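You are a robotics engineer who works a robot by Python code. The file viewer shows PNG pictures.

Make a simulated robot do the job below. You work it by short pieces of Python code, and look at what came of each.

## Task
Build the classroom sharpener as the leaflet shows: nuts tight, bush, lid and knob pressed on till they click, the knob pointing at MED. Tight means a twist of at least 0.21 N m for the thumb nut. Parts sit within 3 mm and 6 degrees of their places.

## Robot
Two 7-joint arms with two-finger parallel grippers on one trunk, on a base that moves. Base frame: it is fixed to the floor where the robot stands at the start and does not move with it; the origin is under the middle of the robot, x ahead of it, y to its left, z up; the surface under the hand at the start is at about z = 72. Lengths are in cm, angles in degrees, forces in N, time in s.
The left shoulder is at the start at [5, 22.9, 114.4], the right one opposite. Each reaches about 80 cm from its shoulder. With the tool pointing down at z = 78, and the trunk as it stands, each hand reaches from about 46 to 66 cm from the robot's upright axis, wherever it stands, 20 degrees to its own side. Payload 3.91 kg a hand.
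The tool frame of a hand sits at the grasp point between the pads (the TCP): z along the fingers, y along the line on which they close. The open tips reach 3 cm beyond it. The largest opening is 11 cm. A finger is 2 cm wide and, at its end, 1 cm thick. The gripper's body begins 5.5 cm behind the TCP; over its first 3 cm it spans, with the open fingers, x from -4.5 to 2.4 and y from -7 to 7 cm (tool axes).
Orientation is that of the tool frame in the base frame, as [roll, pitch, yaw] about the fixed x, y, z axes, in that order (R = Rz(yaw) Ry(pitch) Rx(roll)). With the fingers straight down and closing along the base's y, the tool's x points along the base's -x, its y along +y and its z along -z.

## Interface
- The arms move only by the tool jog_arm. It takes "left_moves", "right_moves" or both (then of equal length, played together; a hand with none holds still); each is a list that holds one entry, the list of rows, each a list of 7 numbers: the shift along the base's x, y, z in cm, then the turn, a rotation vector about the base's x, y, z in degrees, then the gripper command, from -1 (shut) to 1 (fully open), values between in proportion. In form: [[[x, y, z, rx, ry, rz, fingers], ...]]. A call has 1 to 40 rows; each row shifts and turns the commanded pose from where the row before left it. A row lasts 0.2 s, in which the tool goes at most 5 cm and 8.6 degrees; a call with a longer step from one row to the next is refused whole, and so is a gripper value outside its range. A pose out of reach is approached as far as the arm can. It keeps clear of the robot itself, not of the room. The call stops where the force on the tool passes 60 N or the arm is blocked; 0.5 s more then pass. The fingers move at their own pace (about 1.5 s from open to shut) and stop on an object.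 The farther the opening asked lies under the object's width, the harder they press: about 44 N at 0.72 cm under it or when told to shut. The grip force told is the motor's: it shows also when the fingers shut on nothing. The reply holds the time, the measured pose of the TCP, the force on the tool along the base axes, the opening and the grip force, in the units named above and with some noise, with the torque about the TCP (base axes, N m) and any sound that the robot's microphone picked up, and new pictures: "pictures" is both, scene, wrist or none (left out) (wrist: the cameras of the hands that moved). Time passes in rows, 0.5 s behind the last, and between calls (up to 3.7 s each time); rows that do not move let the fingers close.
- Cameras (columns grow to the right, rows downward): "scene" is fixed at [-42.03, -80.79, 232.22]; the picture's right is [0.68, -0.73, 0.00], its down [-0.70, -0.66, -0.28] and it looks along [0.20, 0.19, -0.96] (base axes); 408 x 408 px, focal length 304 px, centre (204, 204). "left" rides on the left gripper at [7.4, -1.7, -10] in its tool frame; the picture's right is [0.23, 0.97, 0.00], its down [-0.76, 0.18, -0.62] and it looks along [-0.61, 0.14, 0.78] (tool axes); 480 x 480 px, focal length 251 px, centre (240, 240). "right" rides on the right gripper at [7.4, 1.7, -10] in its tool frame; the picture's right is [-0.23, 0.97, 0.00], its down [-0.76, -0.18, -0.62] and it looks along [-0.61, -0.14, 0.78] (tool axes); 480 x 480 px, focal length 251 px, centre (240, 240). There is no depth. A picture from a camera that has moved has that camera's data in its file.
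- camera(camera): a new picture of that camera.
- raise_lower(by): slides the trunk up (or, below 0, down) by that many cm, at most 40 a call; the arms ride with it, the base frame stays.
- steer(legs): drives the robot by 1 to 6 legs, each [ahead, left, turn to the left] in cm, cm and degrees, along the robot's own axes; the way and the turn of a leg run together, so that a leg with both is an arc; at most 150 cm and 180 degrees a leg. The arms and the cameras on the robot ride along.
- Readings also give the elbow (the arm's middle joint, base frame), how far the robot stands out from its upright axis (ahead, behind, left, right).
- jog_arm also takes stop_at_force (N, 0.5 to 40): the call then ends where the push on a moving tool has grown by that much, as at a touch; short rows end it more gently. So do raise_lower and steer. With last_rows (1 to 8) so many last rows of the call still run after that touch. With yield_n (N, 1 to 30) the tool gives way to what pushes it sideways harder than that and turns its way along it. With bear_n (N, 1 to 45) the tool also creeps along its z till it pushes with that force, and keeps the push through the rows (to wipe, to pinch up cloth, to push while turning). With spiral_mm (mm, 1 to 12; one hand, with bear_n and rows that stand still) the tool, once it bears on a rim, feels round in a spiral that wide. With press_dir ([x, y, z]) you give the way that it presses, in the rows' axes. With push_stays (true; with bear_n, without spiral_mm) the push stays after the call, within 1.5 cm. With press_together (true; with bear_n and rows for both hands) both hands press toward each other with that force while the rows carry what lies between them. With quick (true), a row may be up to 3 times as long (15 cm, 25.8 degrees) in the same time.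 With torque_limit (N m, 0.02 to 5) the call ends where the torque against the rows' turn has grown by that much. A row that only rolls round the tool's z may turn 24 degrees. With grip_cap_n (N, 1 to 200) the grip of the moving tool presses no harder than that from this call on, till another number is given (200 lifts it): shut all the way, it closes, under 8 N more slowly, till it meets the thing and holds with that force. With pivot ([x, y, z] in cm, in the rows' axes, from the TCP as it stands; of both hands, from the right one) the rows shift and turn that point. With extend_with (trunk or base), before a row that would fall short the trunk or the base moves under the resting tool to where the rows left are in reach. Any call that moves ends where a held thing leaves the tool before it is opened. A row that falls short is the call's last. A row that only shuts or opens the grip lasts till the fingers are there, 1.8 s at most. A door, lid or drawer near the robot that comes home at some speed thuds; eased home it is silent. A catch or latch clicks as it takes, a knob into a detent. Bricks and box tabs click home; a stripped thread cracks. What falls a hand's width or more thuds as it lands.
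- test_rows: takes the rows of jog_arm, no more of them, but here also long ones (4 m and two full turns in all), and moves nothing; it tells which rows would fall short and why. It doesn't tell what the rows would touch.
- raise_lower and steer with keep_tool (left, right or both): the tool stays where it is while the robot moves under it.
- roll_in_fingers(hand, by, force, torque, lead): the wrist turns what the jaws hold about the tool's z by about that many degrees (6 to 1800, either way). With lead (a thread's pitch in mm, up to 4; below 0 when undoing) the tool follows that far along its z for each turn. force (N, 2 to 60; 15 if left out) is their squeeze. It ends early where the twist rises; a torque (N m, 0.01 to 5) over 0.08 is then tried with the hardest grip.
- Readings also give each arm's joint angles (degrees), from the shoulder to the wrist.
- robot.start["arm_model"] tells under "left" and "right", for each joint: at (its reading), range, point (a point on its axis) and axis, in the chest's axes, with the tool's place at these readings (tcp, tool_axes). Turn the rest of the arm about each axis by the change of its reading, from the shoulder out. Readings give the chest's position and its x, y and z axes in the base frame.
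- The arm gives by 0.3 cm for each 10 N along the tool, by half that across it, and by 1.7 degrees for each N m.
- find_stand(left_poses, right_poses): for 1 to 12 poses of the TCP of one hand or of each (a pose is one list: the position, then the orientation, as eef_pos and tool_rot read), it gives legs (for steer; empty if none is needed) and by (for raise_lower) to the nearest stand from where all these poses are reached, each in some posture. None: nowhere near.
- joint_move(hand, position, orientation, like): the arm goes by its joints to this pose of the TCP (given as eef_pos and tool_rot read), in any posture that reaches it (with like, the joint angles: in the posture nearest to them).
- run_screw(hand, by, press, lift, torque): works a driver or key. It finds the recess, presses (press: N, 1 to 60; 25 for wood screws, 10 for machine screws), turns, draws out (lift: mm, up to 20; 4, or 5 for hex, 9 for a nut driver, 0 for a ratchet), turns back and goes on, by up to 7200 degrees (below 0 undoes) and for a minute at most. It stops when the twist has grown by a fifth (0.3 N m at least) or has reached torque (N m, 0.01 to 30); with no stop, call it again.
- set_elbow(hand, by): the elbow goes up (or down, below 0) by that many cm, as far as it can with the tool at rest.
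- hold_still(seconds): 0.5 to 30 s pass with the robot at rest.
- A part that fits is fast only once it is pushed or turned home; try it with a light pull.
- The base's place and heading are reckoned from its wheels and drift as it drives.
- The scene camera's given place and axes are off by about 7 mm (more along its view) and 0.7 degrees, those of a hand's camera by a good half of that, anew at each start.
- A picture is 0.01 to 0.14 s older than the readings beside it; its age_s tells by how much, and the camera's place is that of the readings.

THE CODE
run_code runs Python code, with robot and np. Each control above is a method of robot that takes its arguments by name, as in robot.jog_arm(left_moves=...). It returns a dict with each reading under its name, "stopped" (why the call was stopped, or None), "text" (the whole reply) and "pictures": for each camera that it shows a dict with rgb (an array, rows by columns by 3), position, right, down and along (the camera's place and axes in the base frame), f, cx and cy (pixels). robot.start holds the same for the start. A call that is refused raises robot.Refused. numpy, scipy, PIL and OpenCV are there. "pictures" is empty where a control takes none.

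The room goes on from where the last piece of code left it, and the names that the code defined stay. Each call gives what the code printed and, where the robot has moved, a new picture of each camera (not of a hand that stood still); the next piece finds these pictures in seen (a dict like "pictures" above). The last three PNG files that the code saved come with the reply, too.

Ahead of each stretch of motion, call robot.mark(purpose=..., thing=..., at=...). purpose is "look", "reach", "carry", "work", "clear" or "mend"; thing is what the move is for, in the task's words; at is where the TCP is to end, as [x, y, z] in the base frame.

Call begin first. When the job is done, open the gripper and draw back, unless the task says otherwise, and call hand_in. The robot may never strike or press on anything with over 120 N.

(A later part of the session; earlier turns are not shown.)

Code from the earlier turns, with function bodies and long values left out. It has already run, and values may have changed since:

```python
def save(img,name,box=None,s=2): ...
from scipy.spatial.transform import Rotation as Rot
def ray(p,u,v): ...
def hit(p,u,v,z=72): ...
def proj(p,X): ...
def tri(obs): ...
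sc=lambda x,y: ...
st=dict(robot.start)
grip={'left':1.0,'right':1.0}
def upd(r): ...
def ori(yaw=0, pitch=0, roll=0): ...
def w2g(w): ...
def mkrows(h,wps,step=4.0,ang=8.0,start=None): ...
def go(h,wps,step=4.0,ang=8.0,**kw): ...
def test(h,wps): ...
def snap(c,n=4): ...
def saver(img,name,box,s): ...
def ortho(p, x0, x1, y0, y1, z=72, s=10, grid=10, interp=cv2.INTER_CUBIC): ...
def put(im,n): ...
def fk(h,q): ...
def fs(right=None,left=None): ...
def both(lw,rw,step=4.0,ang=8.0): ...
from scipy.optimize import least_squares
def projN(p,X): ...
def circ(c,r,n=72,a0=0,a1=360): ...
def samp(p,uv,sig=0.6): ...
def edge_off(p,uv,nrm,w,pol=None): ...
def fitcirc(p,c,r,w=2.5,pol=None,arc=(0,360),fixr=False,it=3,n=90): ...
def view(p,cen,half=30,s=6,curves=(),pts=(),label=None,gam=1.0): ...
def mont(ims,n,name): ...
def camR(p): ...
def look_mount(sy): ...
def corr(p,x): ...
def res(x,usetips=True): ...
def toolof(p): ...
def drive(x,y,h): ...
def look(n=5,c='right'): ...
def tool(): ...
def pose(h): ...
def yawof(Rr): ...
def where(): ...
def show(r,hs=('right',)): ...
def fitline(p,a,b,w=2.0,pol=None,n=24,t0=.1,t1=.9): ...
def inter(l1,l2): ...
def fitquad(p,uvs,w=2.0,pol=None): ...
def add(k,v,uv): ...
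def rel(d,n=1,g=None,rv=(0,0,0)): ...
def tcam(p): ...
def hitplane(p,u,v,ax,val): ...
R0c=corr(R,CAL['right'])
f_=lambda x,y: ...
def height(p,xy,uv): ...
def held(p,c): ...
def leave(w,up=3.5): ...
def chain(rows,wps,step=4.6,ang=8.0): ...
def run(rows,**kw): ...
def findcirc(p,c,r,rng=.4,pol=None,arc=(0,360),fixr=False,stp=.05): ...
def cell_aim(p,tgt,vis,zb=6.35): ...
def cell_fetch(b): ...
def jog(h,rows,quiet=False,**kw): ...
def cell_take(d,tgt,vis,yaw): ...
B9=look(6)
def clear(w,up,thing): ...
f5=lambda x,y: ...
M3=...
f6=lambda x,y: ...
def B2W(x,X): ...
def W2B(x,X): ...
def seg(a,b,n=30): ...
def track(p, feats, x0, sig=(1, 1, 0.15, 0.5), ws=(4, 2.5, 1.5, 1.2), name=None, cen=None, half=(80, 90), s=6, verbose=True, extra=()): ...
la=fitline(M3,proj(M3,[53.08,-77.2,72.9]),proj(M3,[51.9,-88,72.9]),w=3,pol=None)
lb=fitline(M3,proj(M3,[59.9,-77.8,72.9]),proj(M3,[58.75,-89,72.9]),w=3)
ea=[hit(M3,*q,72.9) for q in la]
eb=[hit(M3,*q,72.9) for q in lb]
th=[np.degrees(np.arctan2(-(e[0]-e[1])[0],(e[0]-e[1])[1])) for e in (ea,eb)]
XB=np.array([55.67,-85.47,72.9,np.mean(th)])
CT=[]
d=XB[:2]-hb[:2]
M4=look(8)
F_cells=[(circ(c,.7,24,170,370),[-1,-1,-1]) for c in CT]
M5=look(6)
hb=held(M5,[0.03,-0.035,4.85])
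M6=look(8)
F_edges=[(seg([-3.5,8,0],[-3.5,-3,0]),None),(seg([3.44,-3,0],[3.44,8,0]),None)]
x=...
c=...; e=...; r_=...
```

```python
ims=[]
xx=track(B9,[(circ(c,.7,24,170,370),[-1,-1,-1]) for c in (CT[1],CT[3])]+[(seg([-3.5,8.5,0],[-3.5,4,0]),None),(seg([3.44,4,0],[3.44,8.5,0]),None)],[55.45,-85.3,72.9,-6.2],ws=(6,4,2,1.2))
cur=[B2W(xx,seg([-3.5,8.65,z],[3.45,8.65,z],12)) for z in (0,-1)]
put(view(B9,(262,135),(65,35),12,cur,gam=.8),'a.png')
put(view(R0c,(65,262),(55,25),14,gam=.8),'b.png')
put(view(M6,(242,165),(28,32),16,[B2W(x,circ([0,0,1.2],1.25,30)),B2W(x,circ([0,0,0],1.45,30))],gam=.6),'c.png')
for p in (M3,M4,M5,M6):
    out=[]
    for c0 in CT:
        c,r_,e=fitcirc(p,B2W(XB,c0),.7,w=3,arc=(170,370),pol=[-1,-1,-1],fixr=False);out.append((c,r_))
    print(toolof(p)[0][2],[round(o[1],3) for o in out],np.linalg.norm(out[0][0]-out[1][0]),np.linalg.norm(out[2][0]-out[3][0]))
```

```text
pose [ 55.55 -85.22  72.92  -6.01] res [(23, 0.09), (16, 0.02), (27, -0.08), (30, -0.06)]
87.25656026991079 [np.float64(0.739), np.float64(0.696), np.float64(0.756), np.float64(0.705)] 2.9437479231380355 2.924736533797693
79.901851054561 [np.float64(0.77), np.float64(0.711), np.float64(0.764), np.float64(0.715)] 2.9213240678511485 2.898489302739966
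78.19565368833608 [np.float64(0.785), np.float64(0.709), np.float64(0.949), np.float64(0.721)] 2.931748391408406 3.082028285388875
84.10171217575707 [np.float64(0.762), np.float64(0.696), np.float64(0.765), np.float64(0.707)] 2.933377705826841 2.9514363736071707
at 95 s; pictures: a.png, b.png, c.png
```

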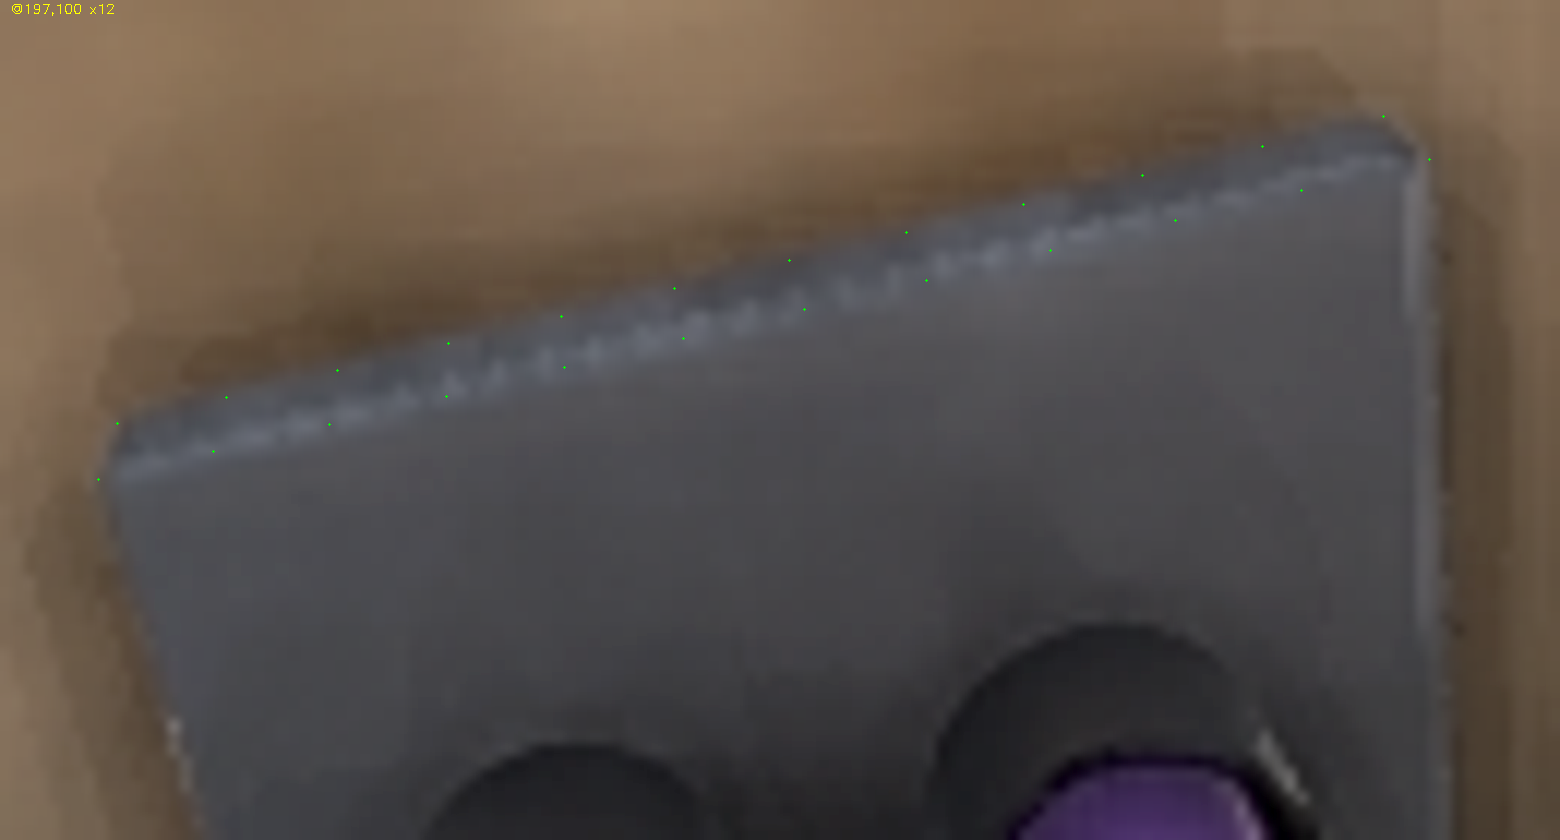

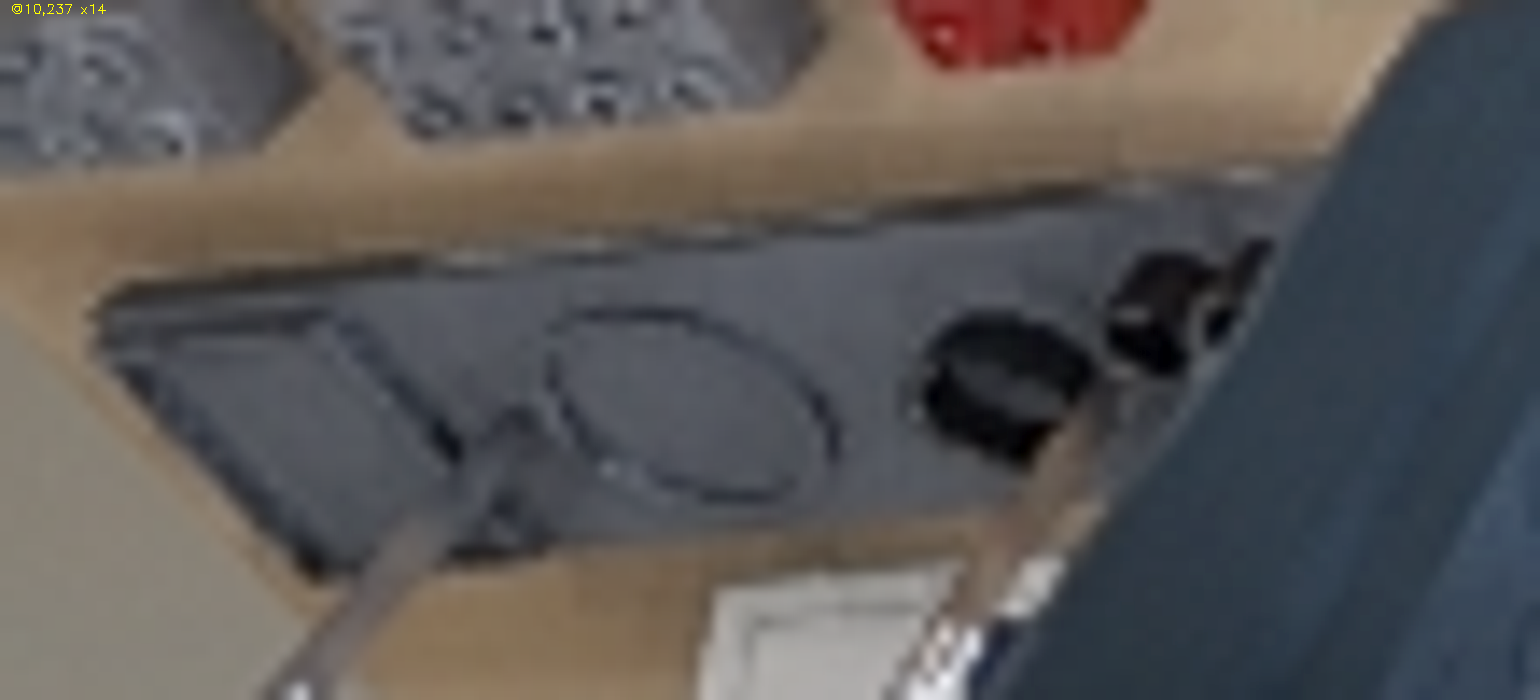

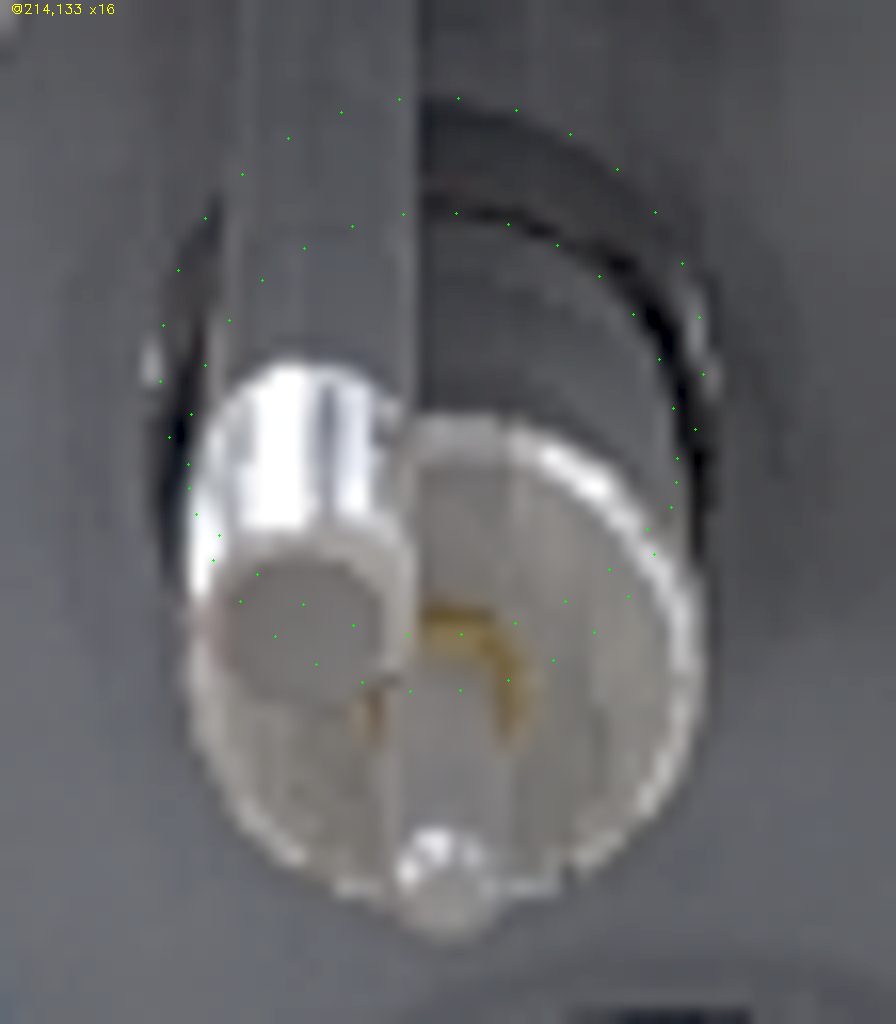

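```python
def pose(h):
    if h=='right':
        p,Q=tool(); return (p+np.array(st['right_eef_pos']))/2,Q
    return np.array(st[h+'_eef_pos'],float),Rot.from_euler('xyz',st[h+'_tool_rot'],degrees=True)
def chain(rows,wps,step=4.6,ang=8.0):
    p,Q=pose('right')
    for r_ in rows: p=p+r_[:3]; Q=Rot.from_rotvec(r_[3:6],degrees=True)*Q
    g0=grip['right']
    if rows: grip['right']=rows[-1][6]
    out=rows+mkrows('right',wps,step,ang,start=(p,Q)); grip['right']=g0
    return out
b=[57.05,-11.9]
robot.mark(purpose='reach',thing='brass ring',at=[b[0],b[1],75.5])
r=run(chain([],[([55.3,-82,86],None),([55,-72,86],None,w2g(5.4)),([56,b[1]-14,85],None),([b[0]-.2,b[1]-3,82],None,None,3.5),([b[0],b[1],79.5],None,None,2)]))
N1=look(6)
c,r_,e=findcirc(N1,[b[0],b[1],73.17],2.2,rng=.4,arc=(170,370));print(c,r_,e)
c2,r2,e2=findcirc(N1,[c[0],c[1],72.0],2.2,rng=.2,arc=(30,150),fixr=True);print(c2,r2,e2)
c3,r3,e3=findcirc(N1,c,1.55,rng=.15,arc=(10,170));print(c3,r3,e3)
put(view(N1,c,(110,70),6,[circ(c,r_,40),circ(c2,r2,40),circ(c3,r3,40)]),'a.png'); print(c-toolof(N1)[0])
```

```text
t 99.3 stopped: None
right F [0.8, 0.7, 0.2] T [0.0, -0.03, 0.02] w 5.45 gf 0.1 q [72.6, 19.4, -72.2, 65.2, -109.9, 93.6, -6.5] chest z 105.79
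TCP [ 56.79 -12.38  79.6 ] yaw -96.08 lean(deg) x 0.05 y -0.02
[ 56.98 -11.64  73.17] 2.1019249793150263 0.20269915817999623
[ 56.83 -11.78  72.  ] 2.2 0.19128910456734038
[ 56.7  -11.19  73.17] 1.314848629605602 0.1942723583117223
[ 0.19  0.75 -6.43]
at 99 s; pictures: scene, right, a.png
```

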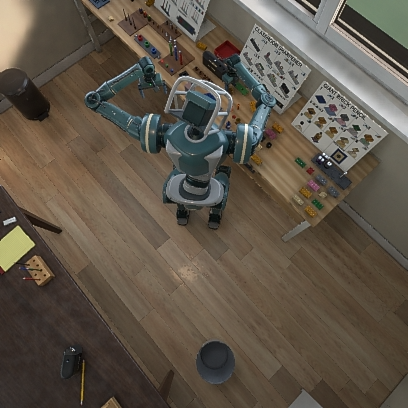

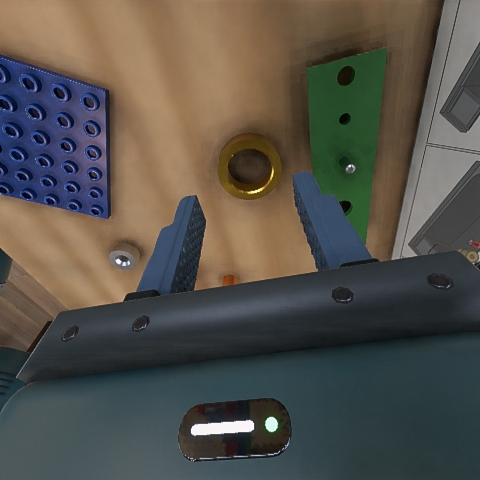

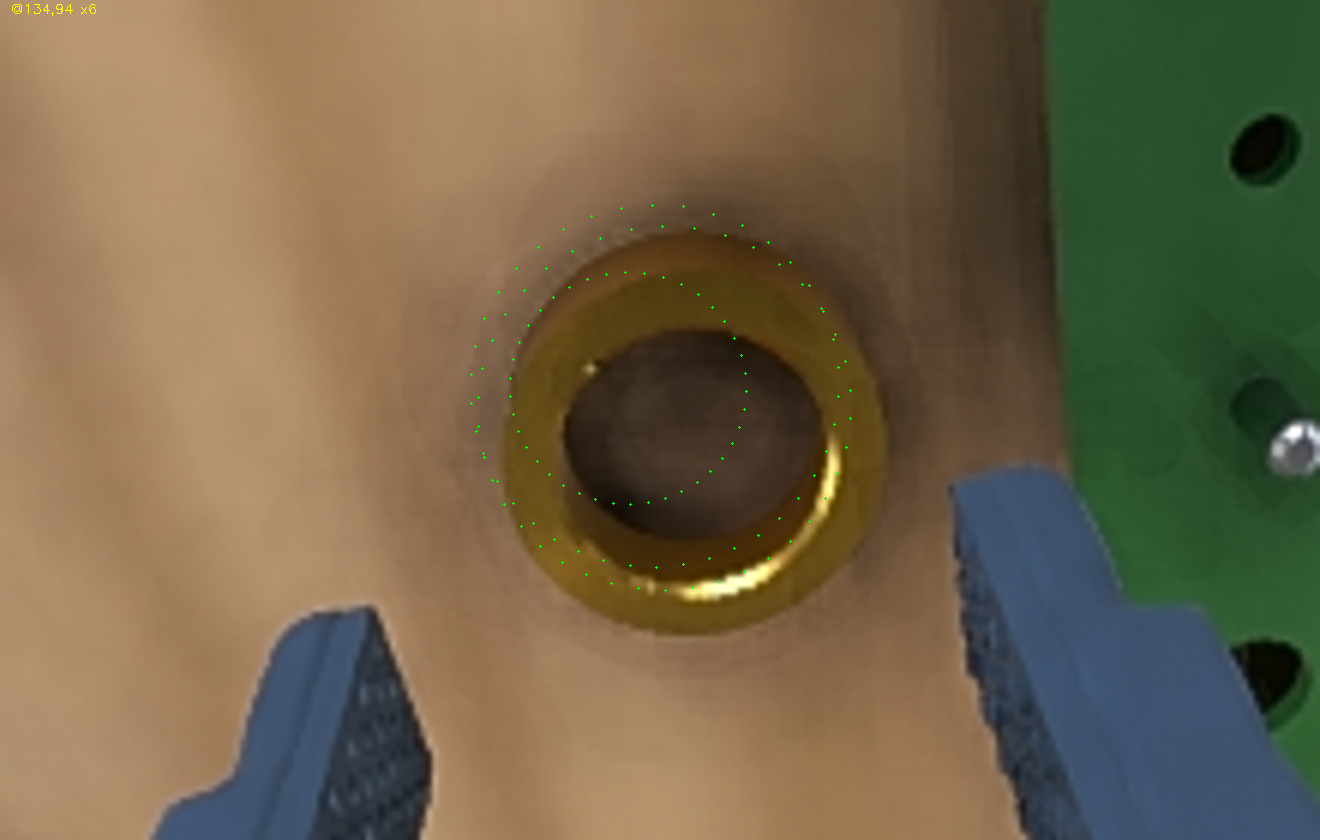

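```python
c,r_,e=fitcirc(N1,hit(N1,134+695/6,94+452/6,73.17),2.2,w=2,arc=(170,370),pol=[0,0,1]);print(c,r_,e)
c2,r2,e2=fitcirc(N1,[c[0],c[1],72.0],r_,w=2,arc=(30,150),fixr=True,pol=[0,0,1]);print(c2,r2,e2)
c3,r3,e3=fitcirc(N1,c,1.55,w=2,arc=(10,170),pol=[1,1,-2]);print(c3,r3,e3)
put(view(N1,c,(45,45),8,[circ(c,r_,40),circ(c2,r2,40),circ(c3,r3,40)]),'a.png'); d=c-toolof(N1)[0];print(d,st['right_eef_pos'])
print('plate edge',hit(N1,134+1060/6,94+350/6,73.3))
GH=[]
for uv,rr in [((346,76),.44),((344.7,118.5),.3),((345,207),.7)]:
    GH.append(fitcirc(N1,hit(N1,*uv,73.45),rr,pol=[0,1,0],arc=(0,360) if rr<.6 else (-80,100))); print(GH[-1])
```

```text
[ 57.16 -12.19  73.17] 2.255930278573184 0.17631691323160745
[ 57.15 -12.24  72.  ] 2.255930278573184 0.16186437234208947
[ 57.13 -12.22  73.17] 1.548450765113416 0.08286914532942617
[ 0.37  0.19 -6.43] [56.65, -12.34, 79.67]
plate edge [ 61.31 -12.22  73.3 ]
(array([63.78, -8.65, 73.45]), np.float64(0.4585682887237236), 0.12341262540429215)
(array([ 63.55, -10.85,  73.45]), np.float64(0.3249173482721424), 0.1255564612261763)
(array([ 62.85, -17.25,  73.45]), np.float64(0.7368679749996583), 0.09438294003307336)
at 99 s; pictures: a.png
```

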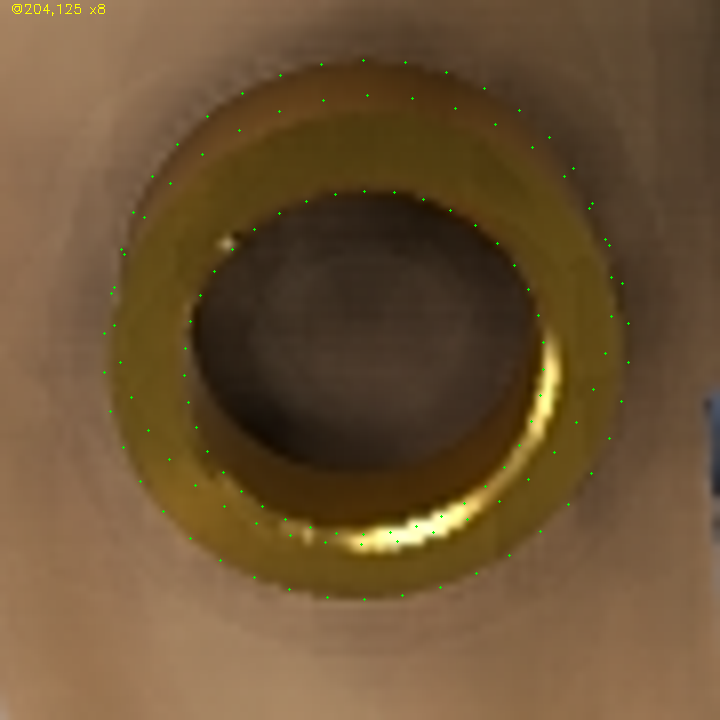

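```python
r=jog('right',rel([0.36,0.17,-2.2],2)+rel([0,0,-1.95],2)+rel([0,0,0],1,g=w2g(3.7)))
N2=look(6); put(view(N2,(245,190),(80,55),6,gam=.7),'b.png')
XB=np.array([55.65,-85.52,72.97,-6.27])
if 4.0<st['right_gripper_width']<4.6:
    t=B2W(XB,[0,-6.39,0])
    robot.mark(purpose='carry',thing='brass ring',at=[t[0],t[1],76.5])
    p0=pose('right')[0]
    r=run(chain(rel([0,0,3],1),[(p0+[-.5,-3.5,6],None),([56,-30,85],None),([55.5,-72,86.3],None),([t[0],t[1]+3,86.3],None),([t[0],t[1],85.8],None,None,1.6)]))
    N3=look(8)
    F_seat=[(circ([0,-6.39,0],2.28,40,190,350),[-1,-1,-1]),(circ([0,-6.39,0],2.48,40,20,160),[1,1,1])]
    F_edges=[(seg([-3.5,3,0],[-3.5,-7,0]),None),(seg([3.44,-7,0],[3.44,3,0]),None)]
    x=track(N3,F_cells[2:]+F_edges,XB,ws=(7,4,2,1.2),name='a.png',cen=(245,140),half=(90,135),s=5,extra=[circ([0,0,3.7],1.2,30),circ([0,2.2,8.35],.3,16),circ([0,-9.68,8.35],.3,16),circ([0,-6.39,.3],2.28,40)])
```

```text
t 101.0 stopped: None
right F [0.5, 0.6, 0.5] T [0.01, 0.02, -0.04] w 4.25 gf 22.5 q [69.7, 17.7, -73.8, 60.3, -111.6, 88.8, -9.0] chest z 105.79
TCP [ 57.33 -12.14  75.33] yaw -96.21 lean(deg) x 0.07 y 0.07
t 106.1 stopped: None
right F [0.1, -0.4, -1.1] T [0.0, 0.06, 0.01] w 4.23 gf 30.5 q [63.2, 115.2, -86.4, 62.1, -70.1, 77.2, -104.1] chest z 105.6
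TCP [ 55.31 -91.95  86.01] yaw -95.93 lean(deg) x 0.16 y -0.02
pose [ 55.8  -85.6   73.17  -6.16] res [(4, -0.03), None, (30, -0.04), (28, -0.04)]
at 106 s; pictures: scene, right, b.png, a.png
```

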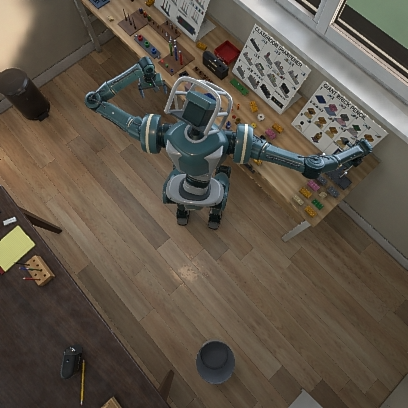

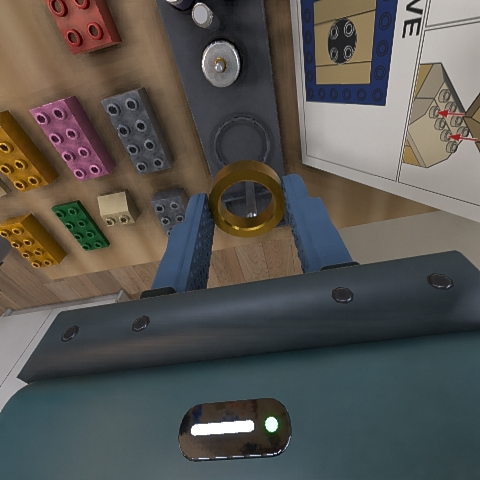

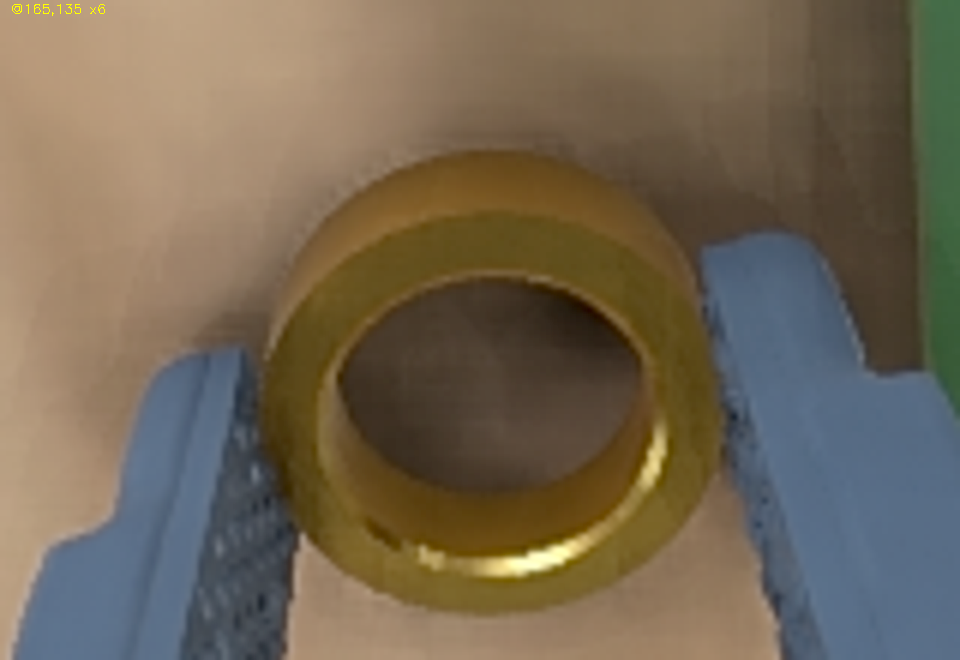

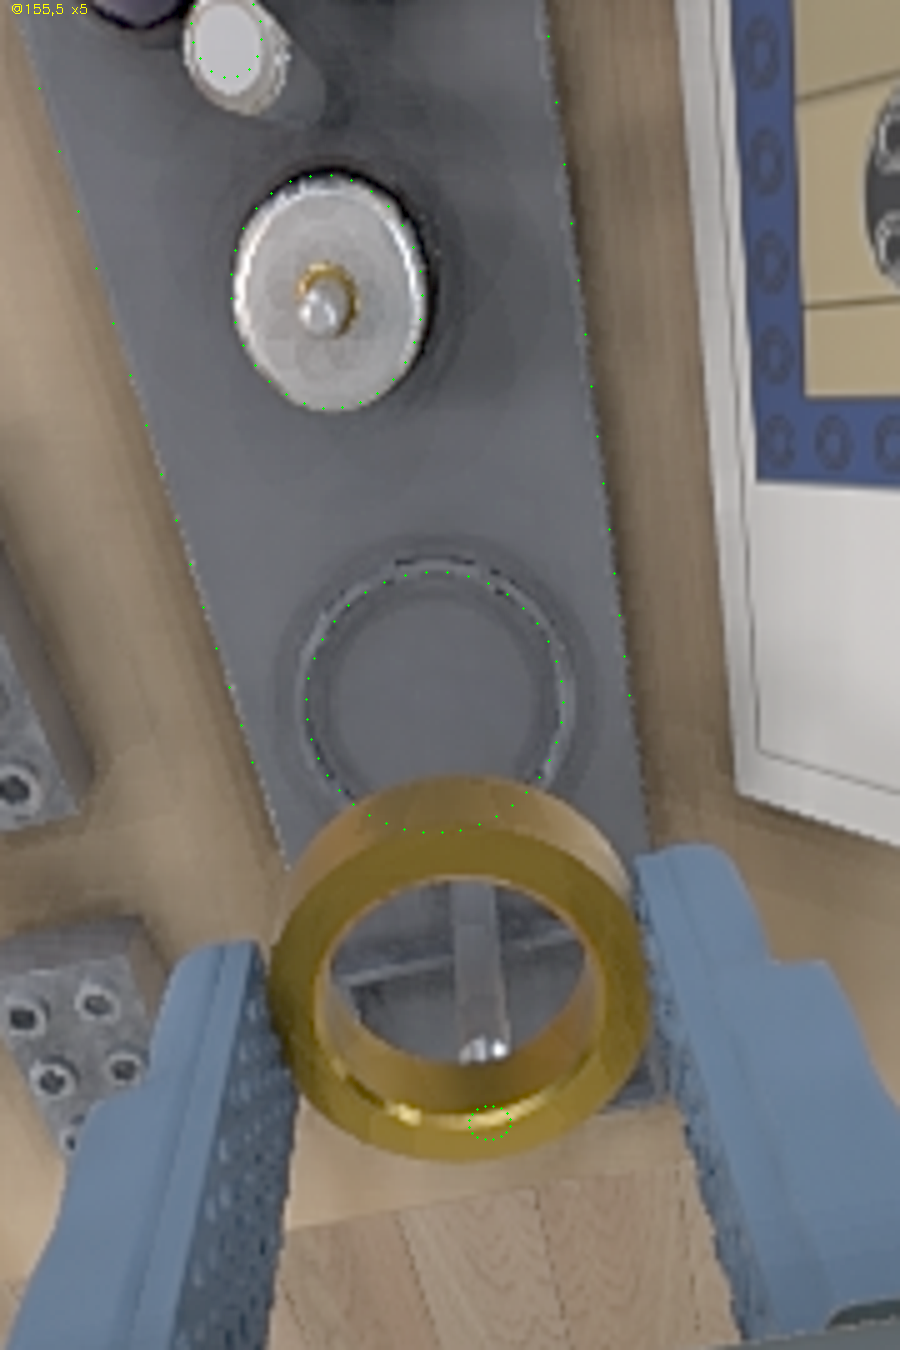

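```python
F_s1=[(circ([0,2.2,8.35],.28,16),[-1,-1,-1])]
F_mot=[(circ([0,-.03,3.7],1.21,30,170,370),[-1,-1,-1])]
x=track(N3,F_s1+F_edges+[(circ([0,-6.39,.3],2.37,1,0,360),None)][:0],x,ws=(3,2,1.2))
c,r_,e=fitcirc(N3,B2W(x,[0,0,3.7]),1.2,w=2,pol=[-1,-1,-1]);print('motor',W2B(x,c),r_,e); MOT=W2B(x,c)
F_mot=[(circ(MOT,r_,30,170,370),[-1,-1,-1])]
T=tcam(N3)
cb,rb,e=fitcirc(T,[0,0,3.4],2.2,w=3,arc=(-55,55),fixr=True,pol=[-1,0,2]);print('bottom',cb,rb,e)
ct,rt,e=fitcirc(T,[0,0,2.1],2.2,w=3,arc=(130,230),fixr=True,pol=[0,0,1]);print('top',ct,rt,e)
ci,ri,e=fitcirc(T,[0,0,3.4],1.5,w=3,arc=(130,230),fixr=True,pol=[1,0,-2]);print('inner bottom',ci,ri,e)
cj,rj,e=fitcirc(T,[0,0,2.1],1.5,w=3,arc=(-50,50),fixr=True,pol=[1,0,-2]);print('inner top',cj,rj,e)
put(view(T,(246,198),45,9,[circ(cb,rb,50),circ(ct,rt,50),circ(ci,ri,40),circ(cj,rj,40)]),'b.png')
hb=held(N3,[cb[0],-.03,3.4]);t=B2W(x,[0,-6.39,0]);d=t-hb;print(d)
```

```text
pose [ 55.8  -85.6   73.18  -6.12] res [(8, -0.12), (30, 0.06), (28, -0.04)]
motor [ 0.03 -0.03  3.7 ] 1.1899633220332644 0.18419034307022952
bottom [0.01 0.02 3.4 ] 2.2 0.12748939718989363
top [ 0.06 -0.    2.1 ] 2.2 0.12353935056238971
inner bottom [-0.03 -0.01  3.4 ] 1.5 0.12774138047958472
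inner top [0.14 0.04 2.1 ] 1.5 0.22493956745647603
[-0.18 -0.02 -9.43]
at 106 s; pictures: b.png
```

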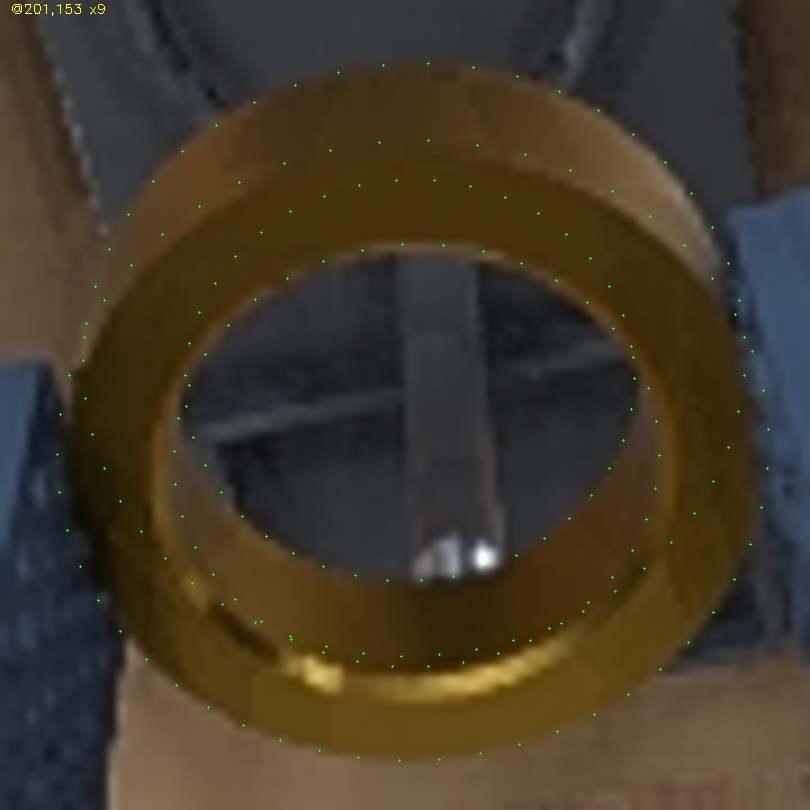

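```python
hc=[0.03,-.02,3.4]
r=jog('right',rel([-0.18,-0.04,-1.0],1)+rel([0,0,-6],3)+rel([0,0,-1.4],2),stop_at_force=None) if False else jog('right',rel([-0.18,-0.04,-1.0],1)+rel([0,0,-6],3)+rel([0,0,-1.4],2))
N4=look(8)
F_edges=[(seg([-3.5,1,0],[-3.5,-5,0]),None),(seg([3.44,-5,0],[3.44,1,0]),None)]
x=track(N4,F_mot+F_edges,XB+[.1,0,.1,0],ws=(7,4,2,1.2),name='a.png',cen=(245,140),half=(90,135),s=5,extra=[circ([0,2.2,8.35],.3,16),circ([0,-9.68,8.35],.3,16),circ([0,-6.39,.3],2.28,40),circ([0,-6.39,0],2.48,40)])
hb=held(N4,hc);d=B2W(x,[0,-6.39,0])-hb;print(d)
```

```text
t 107.7 stopped: None
right F [-0.2, 0.7, -0.5] T [0.02, -0.03, 0.01] w 4.23 gf 30.0 q [69.6, 110.8, -104.7, 61.1, -65.5, 64.8, -105.4] chest z 105.98
TCP [ 54.59 -91.65  77.48] yaw -96.15 lean(deg) x 0.19 y 0.14
pose [ 55.64 -85.53  72.94  -6.27] res [(30, 0.05), (30, 0.07), (30, -0.07)]
[ 0.35 -0.28 -1.15]
at 108 s; pictures: scene, right, a.png
```

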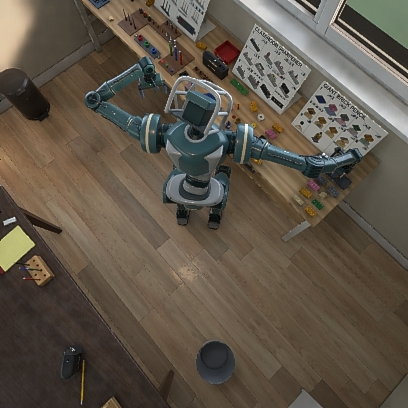

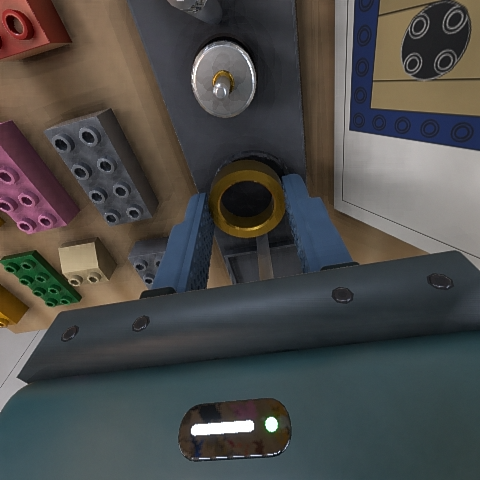

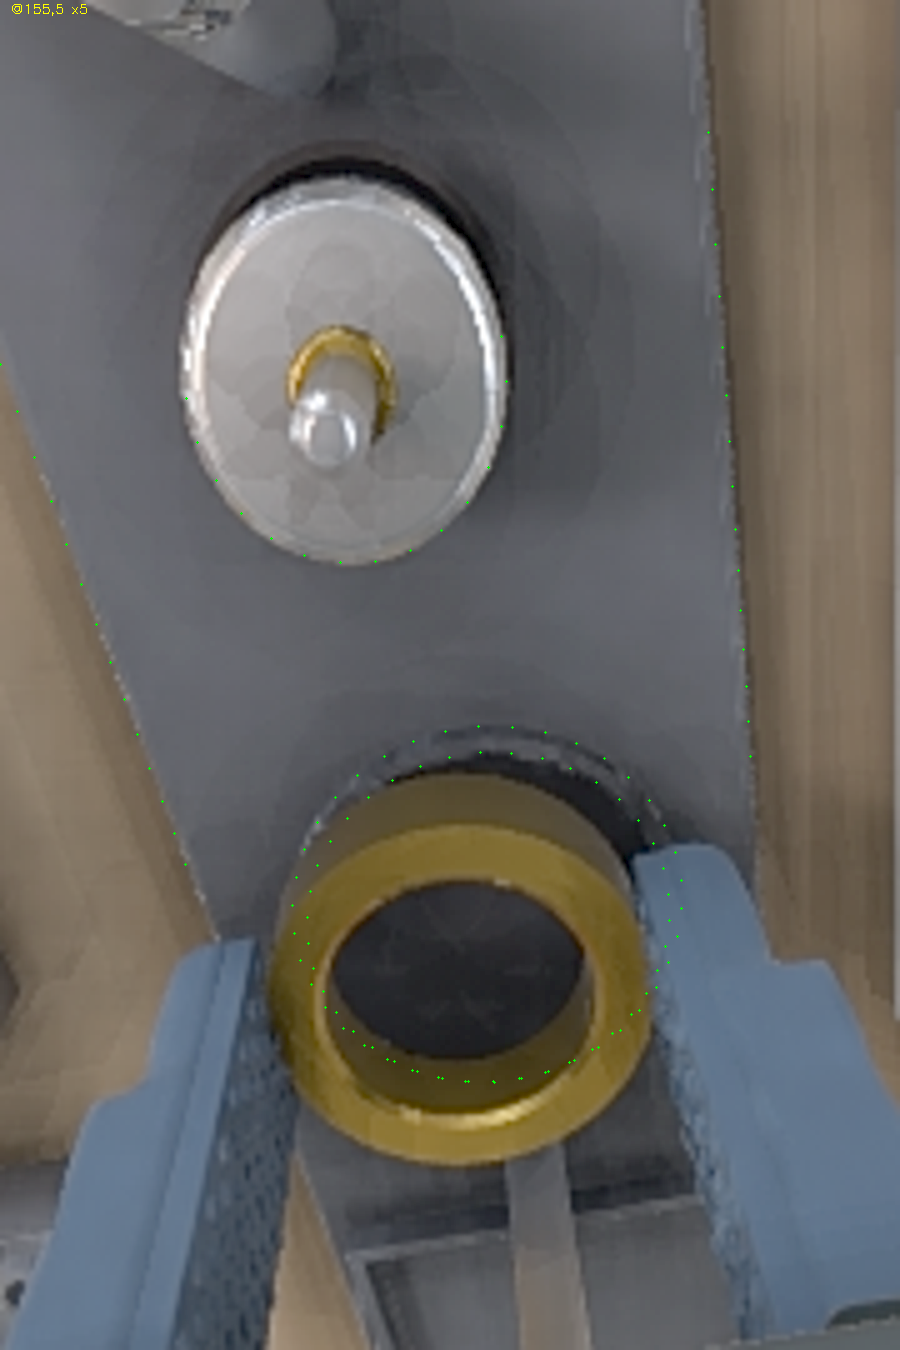

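```python
robot.mark(purpose='work',thing='brass ring',at=[54.95,-91.9,76.4])
r=jog('right',rel([0.35,-0.30,-0.25],1)+rel([0,0,-0.15],1)+rel([0,0,-1.25],7),stop_at_force=5)
N5=look(8)
x=track(N5,F_mot+F_edges,XB,ws=(7,4,2,1.2),name='a.png',cen=(245,160),half=(90,115),s=6,extra=[circ([0,-6.39,.3],2.21,40)])
hb=held(N5,hc);d=B2W(x,[0,-6.39,0])-hb;print(d,st['right_eef_pos'])
```

```text
t 109.3 stopped: stopped in row 5 (right hand): the force on the tool changed by as much as was asked; the commanded pose now lies on the row's line, as far along as the tool got
right F [0.3, 0.9, 0.1] T [0.03, -0.01, 0.04] w 4.23 gf 30.5 q [70.2, 109.1, -106.6, 58.3, -64.0, 64.3, -106.8] chest z 105.98
  > stopped in row 5 (right hand): the force on the tool changed by as much as was asked; the commanded pose now lies on the row's line, as far along as the tool got
TCP [ 54.99 -92.04  77.05] yaw -96.05 lean(deg) x 0.05 y 0.02
pose [ 55.59 -85.61  73.13  -6.18] res [(27, 0.01), (30, 0.06), (30, 0.03)]
[-0.07  0.04 -0.52] [55.0, -92.03, 76.97]
at 109 s; pictures: scene, right, a.png
```

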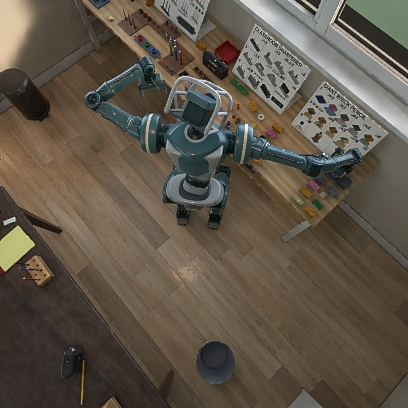

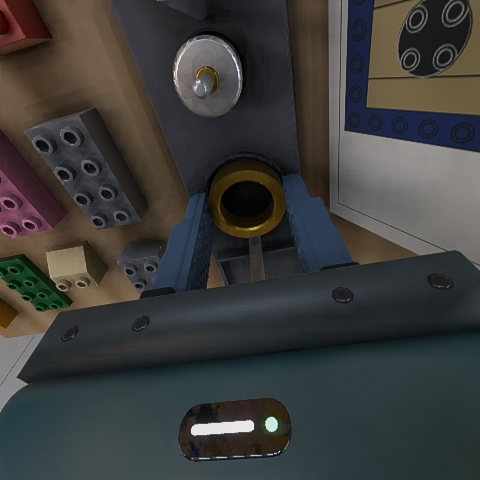

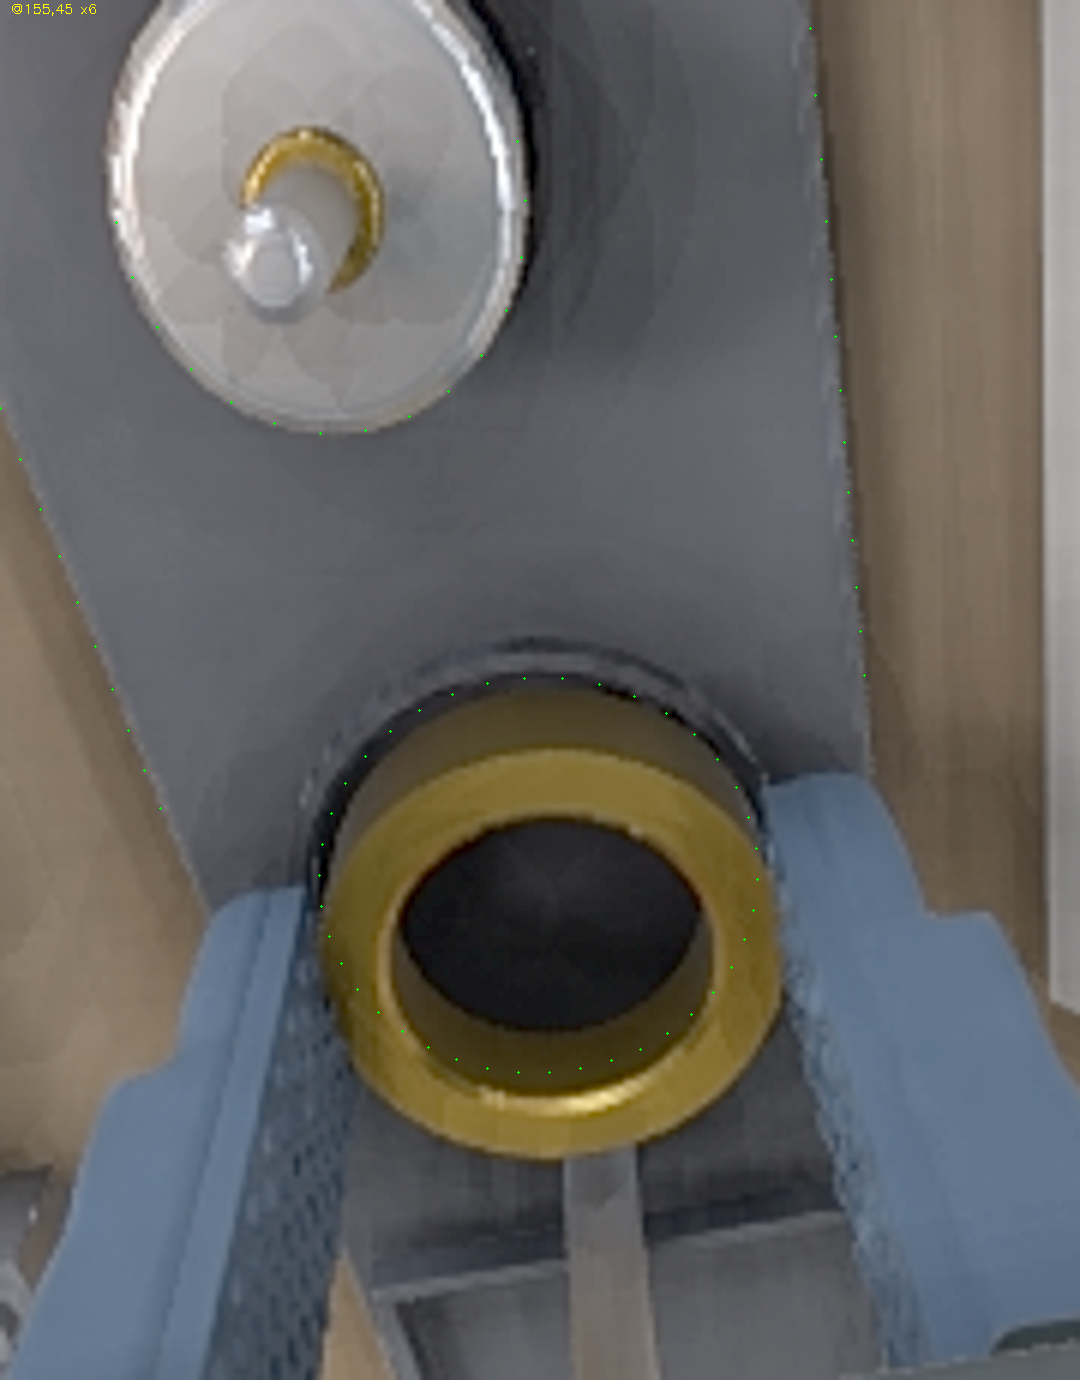

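```python
N5=look(16);T=tcam(N5)
cb,rb,e=fitcirc(T,[0.03,0,3.4],2.16,w=1.5,arc=(-58,55),fixr=True,pol=[-1,0,2]);print('ring',cb,rb,e)
for rr in (2.2,2.25,2.3):
    cs,rs,e=fitcirc(T,[0.12,-.08,3.4],rr,w=1.8,arc=(-62,55),fixr=True,pol=[1,1,1]);print('seat',cs,rs,e)
im=ortho(dict(T,rgb=(255*(T['rgb']/255.)**.5).astype(np.uint8)),-1,3.5,-3.2,3.2,z=3.4,s=200,grid=.5);put(im,'a.png')
```

```text
ring [0.05 0.12 3.4 ] 2.16 0.13826469562436078
seat [ 0.23 -0.1   3.4 ] 2.2 0.21188172135884303
seat [ 0.18 -0.11  3.4 ] 2.25 0.18848682294081429
seat [ 0.13 -0.1   3.4 ] 2.3 0.1794335115491028
at 109 s; pictures: a.png
```

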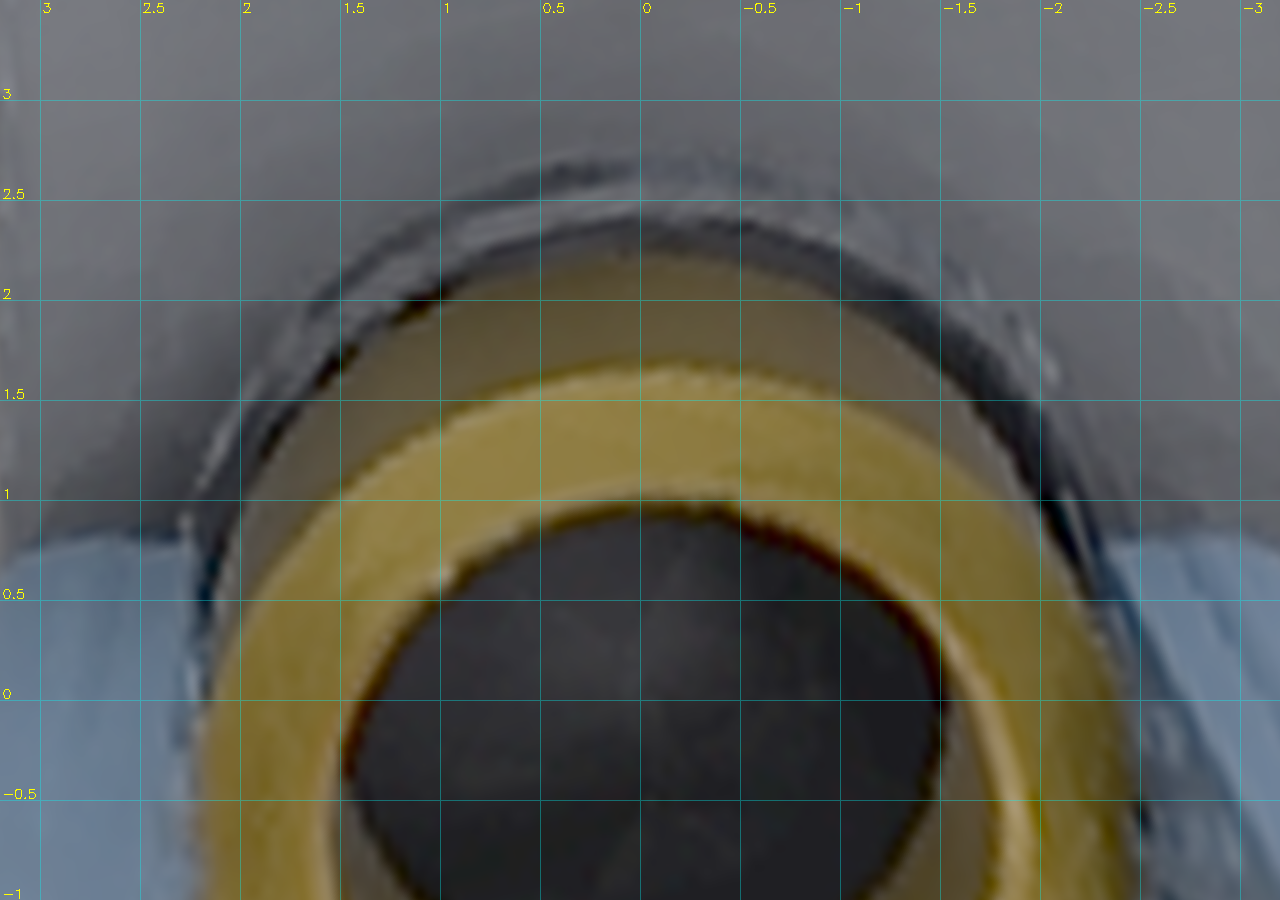

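```python
r=jog('right',rel([-0.08,0.12,0.03],1)+rel([0,0,0],1)+rel([0,0,-0.9],6),stop_at_force=6)
N6=look(12);T=tcam(N6)
x=track(N6,F_mot+F_edges,XB,ws=(7,4,2,1.2))
hb=held(N6,hc);d=B2W(x,[0,-6.39,0])-hb;print(d,st['right_eef_pos'])
im=ortho(dict(T,rgb=(255*(T['rgb']/255.)**.5).astype(np.uint8)),-1,3.5,-3.2,3.2,z=3.4,s=200,grid=.5);put(im,'a.png')
```

```text
t 111.3 stopped: stopped in row 8 (right hand): the force on the tool changed by as much as was asked; the commanded pose now lies on the row's line, as far along as the tool got
right F [-0.8, 0.6, 0.1] T [0.01, -0.03, 0.01] w 4.23 gf 30.5 q [70.2, 108.8, -107.4, 58.2, -63.5, 63.7, -107.0] chest z 105.97
  > stopped in row 8 (right hand): the force on the tool changed by as much as was asked; the commanded pose now lies on the row's line, as far along as the tool got
TCP [ 54.95 -92.05  76.64] yaw -95.99 lean(deg) x 0.16 y 0.04
pose [ 55.62 -85.63  73.05  -6.09] res [(29, 0.02), (30, 0.08), (30, -0.04)]
[-0.    0.04 -0.19] [54.95, -92.01, 76.68]
at 111 s; pictures: scene, right, a.png
```

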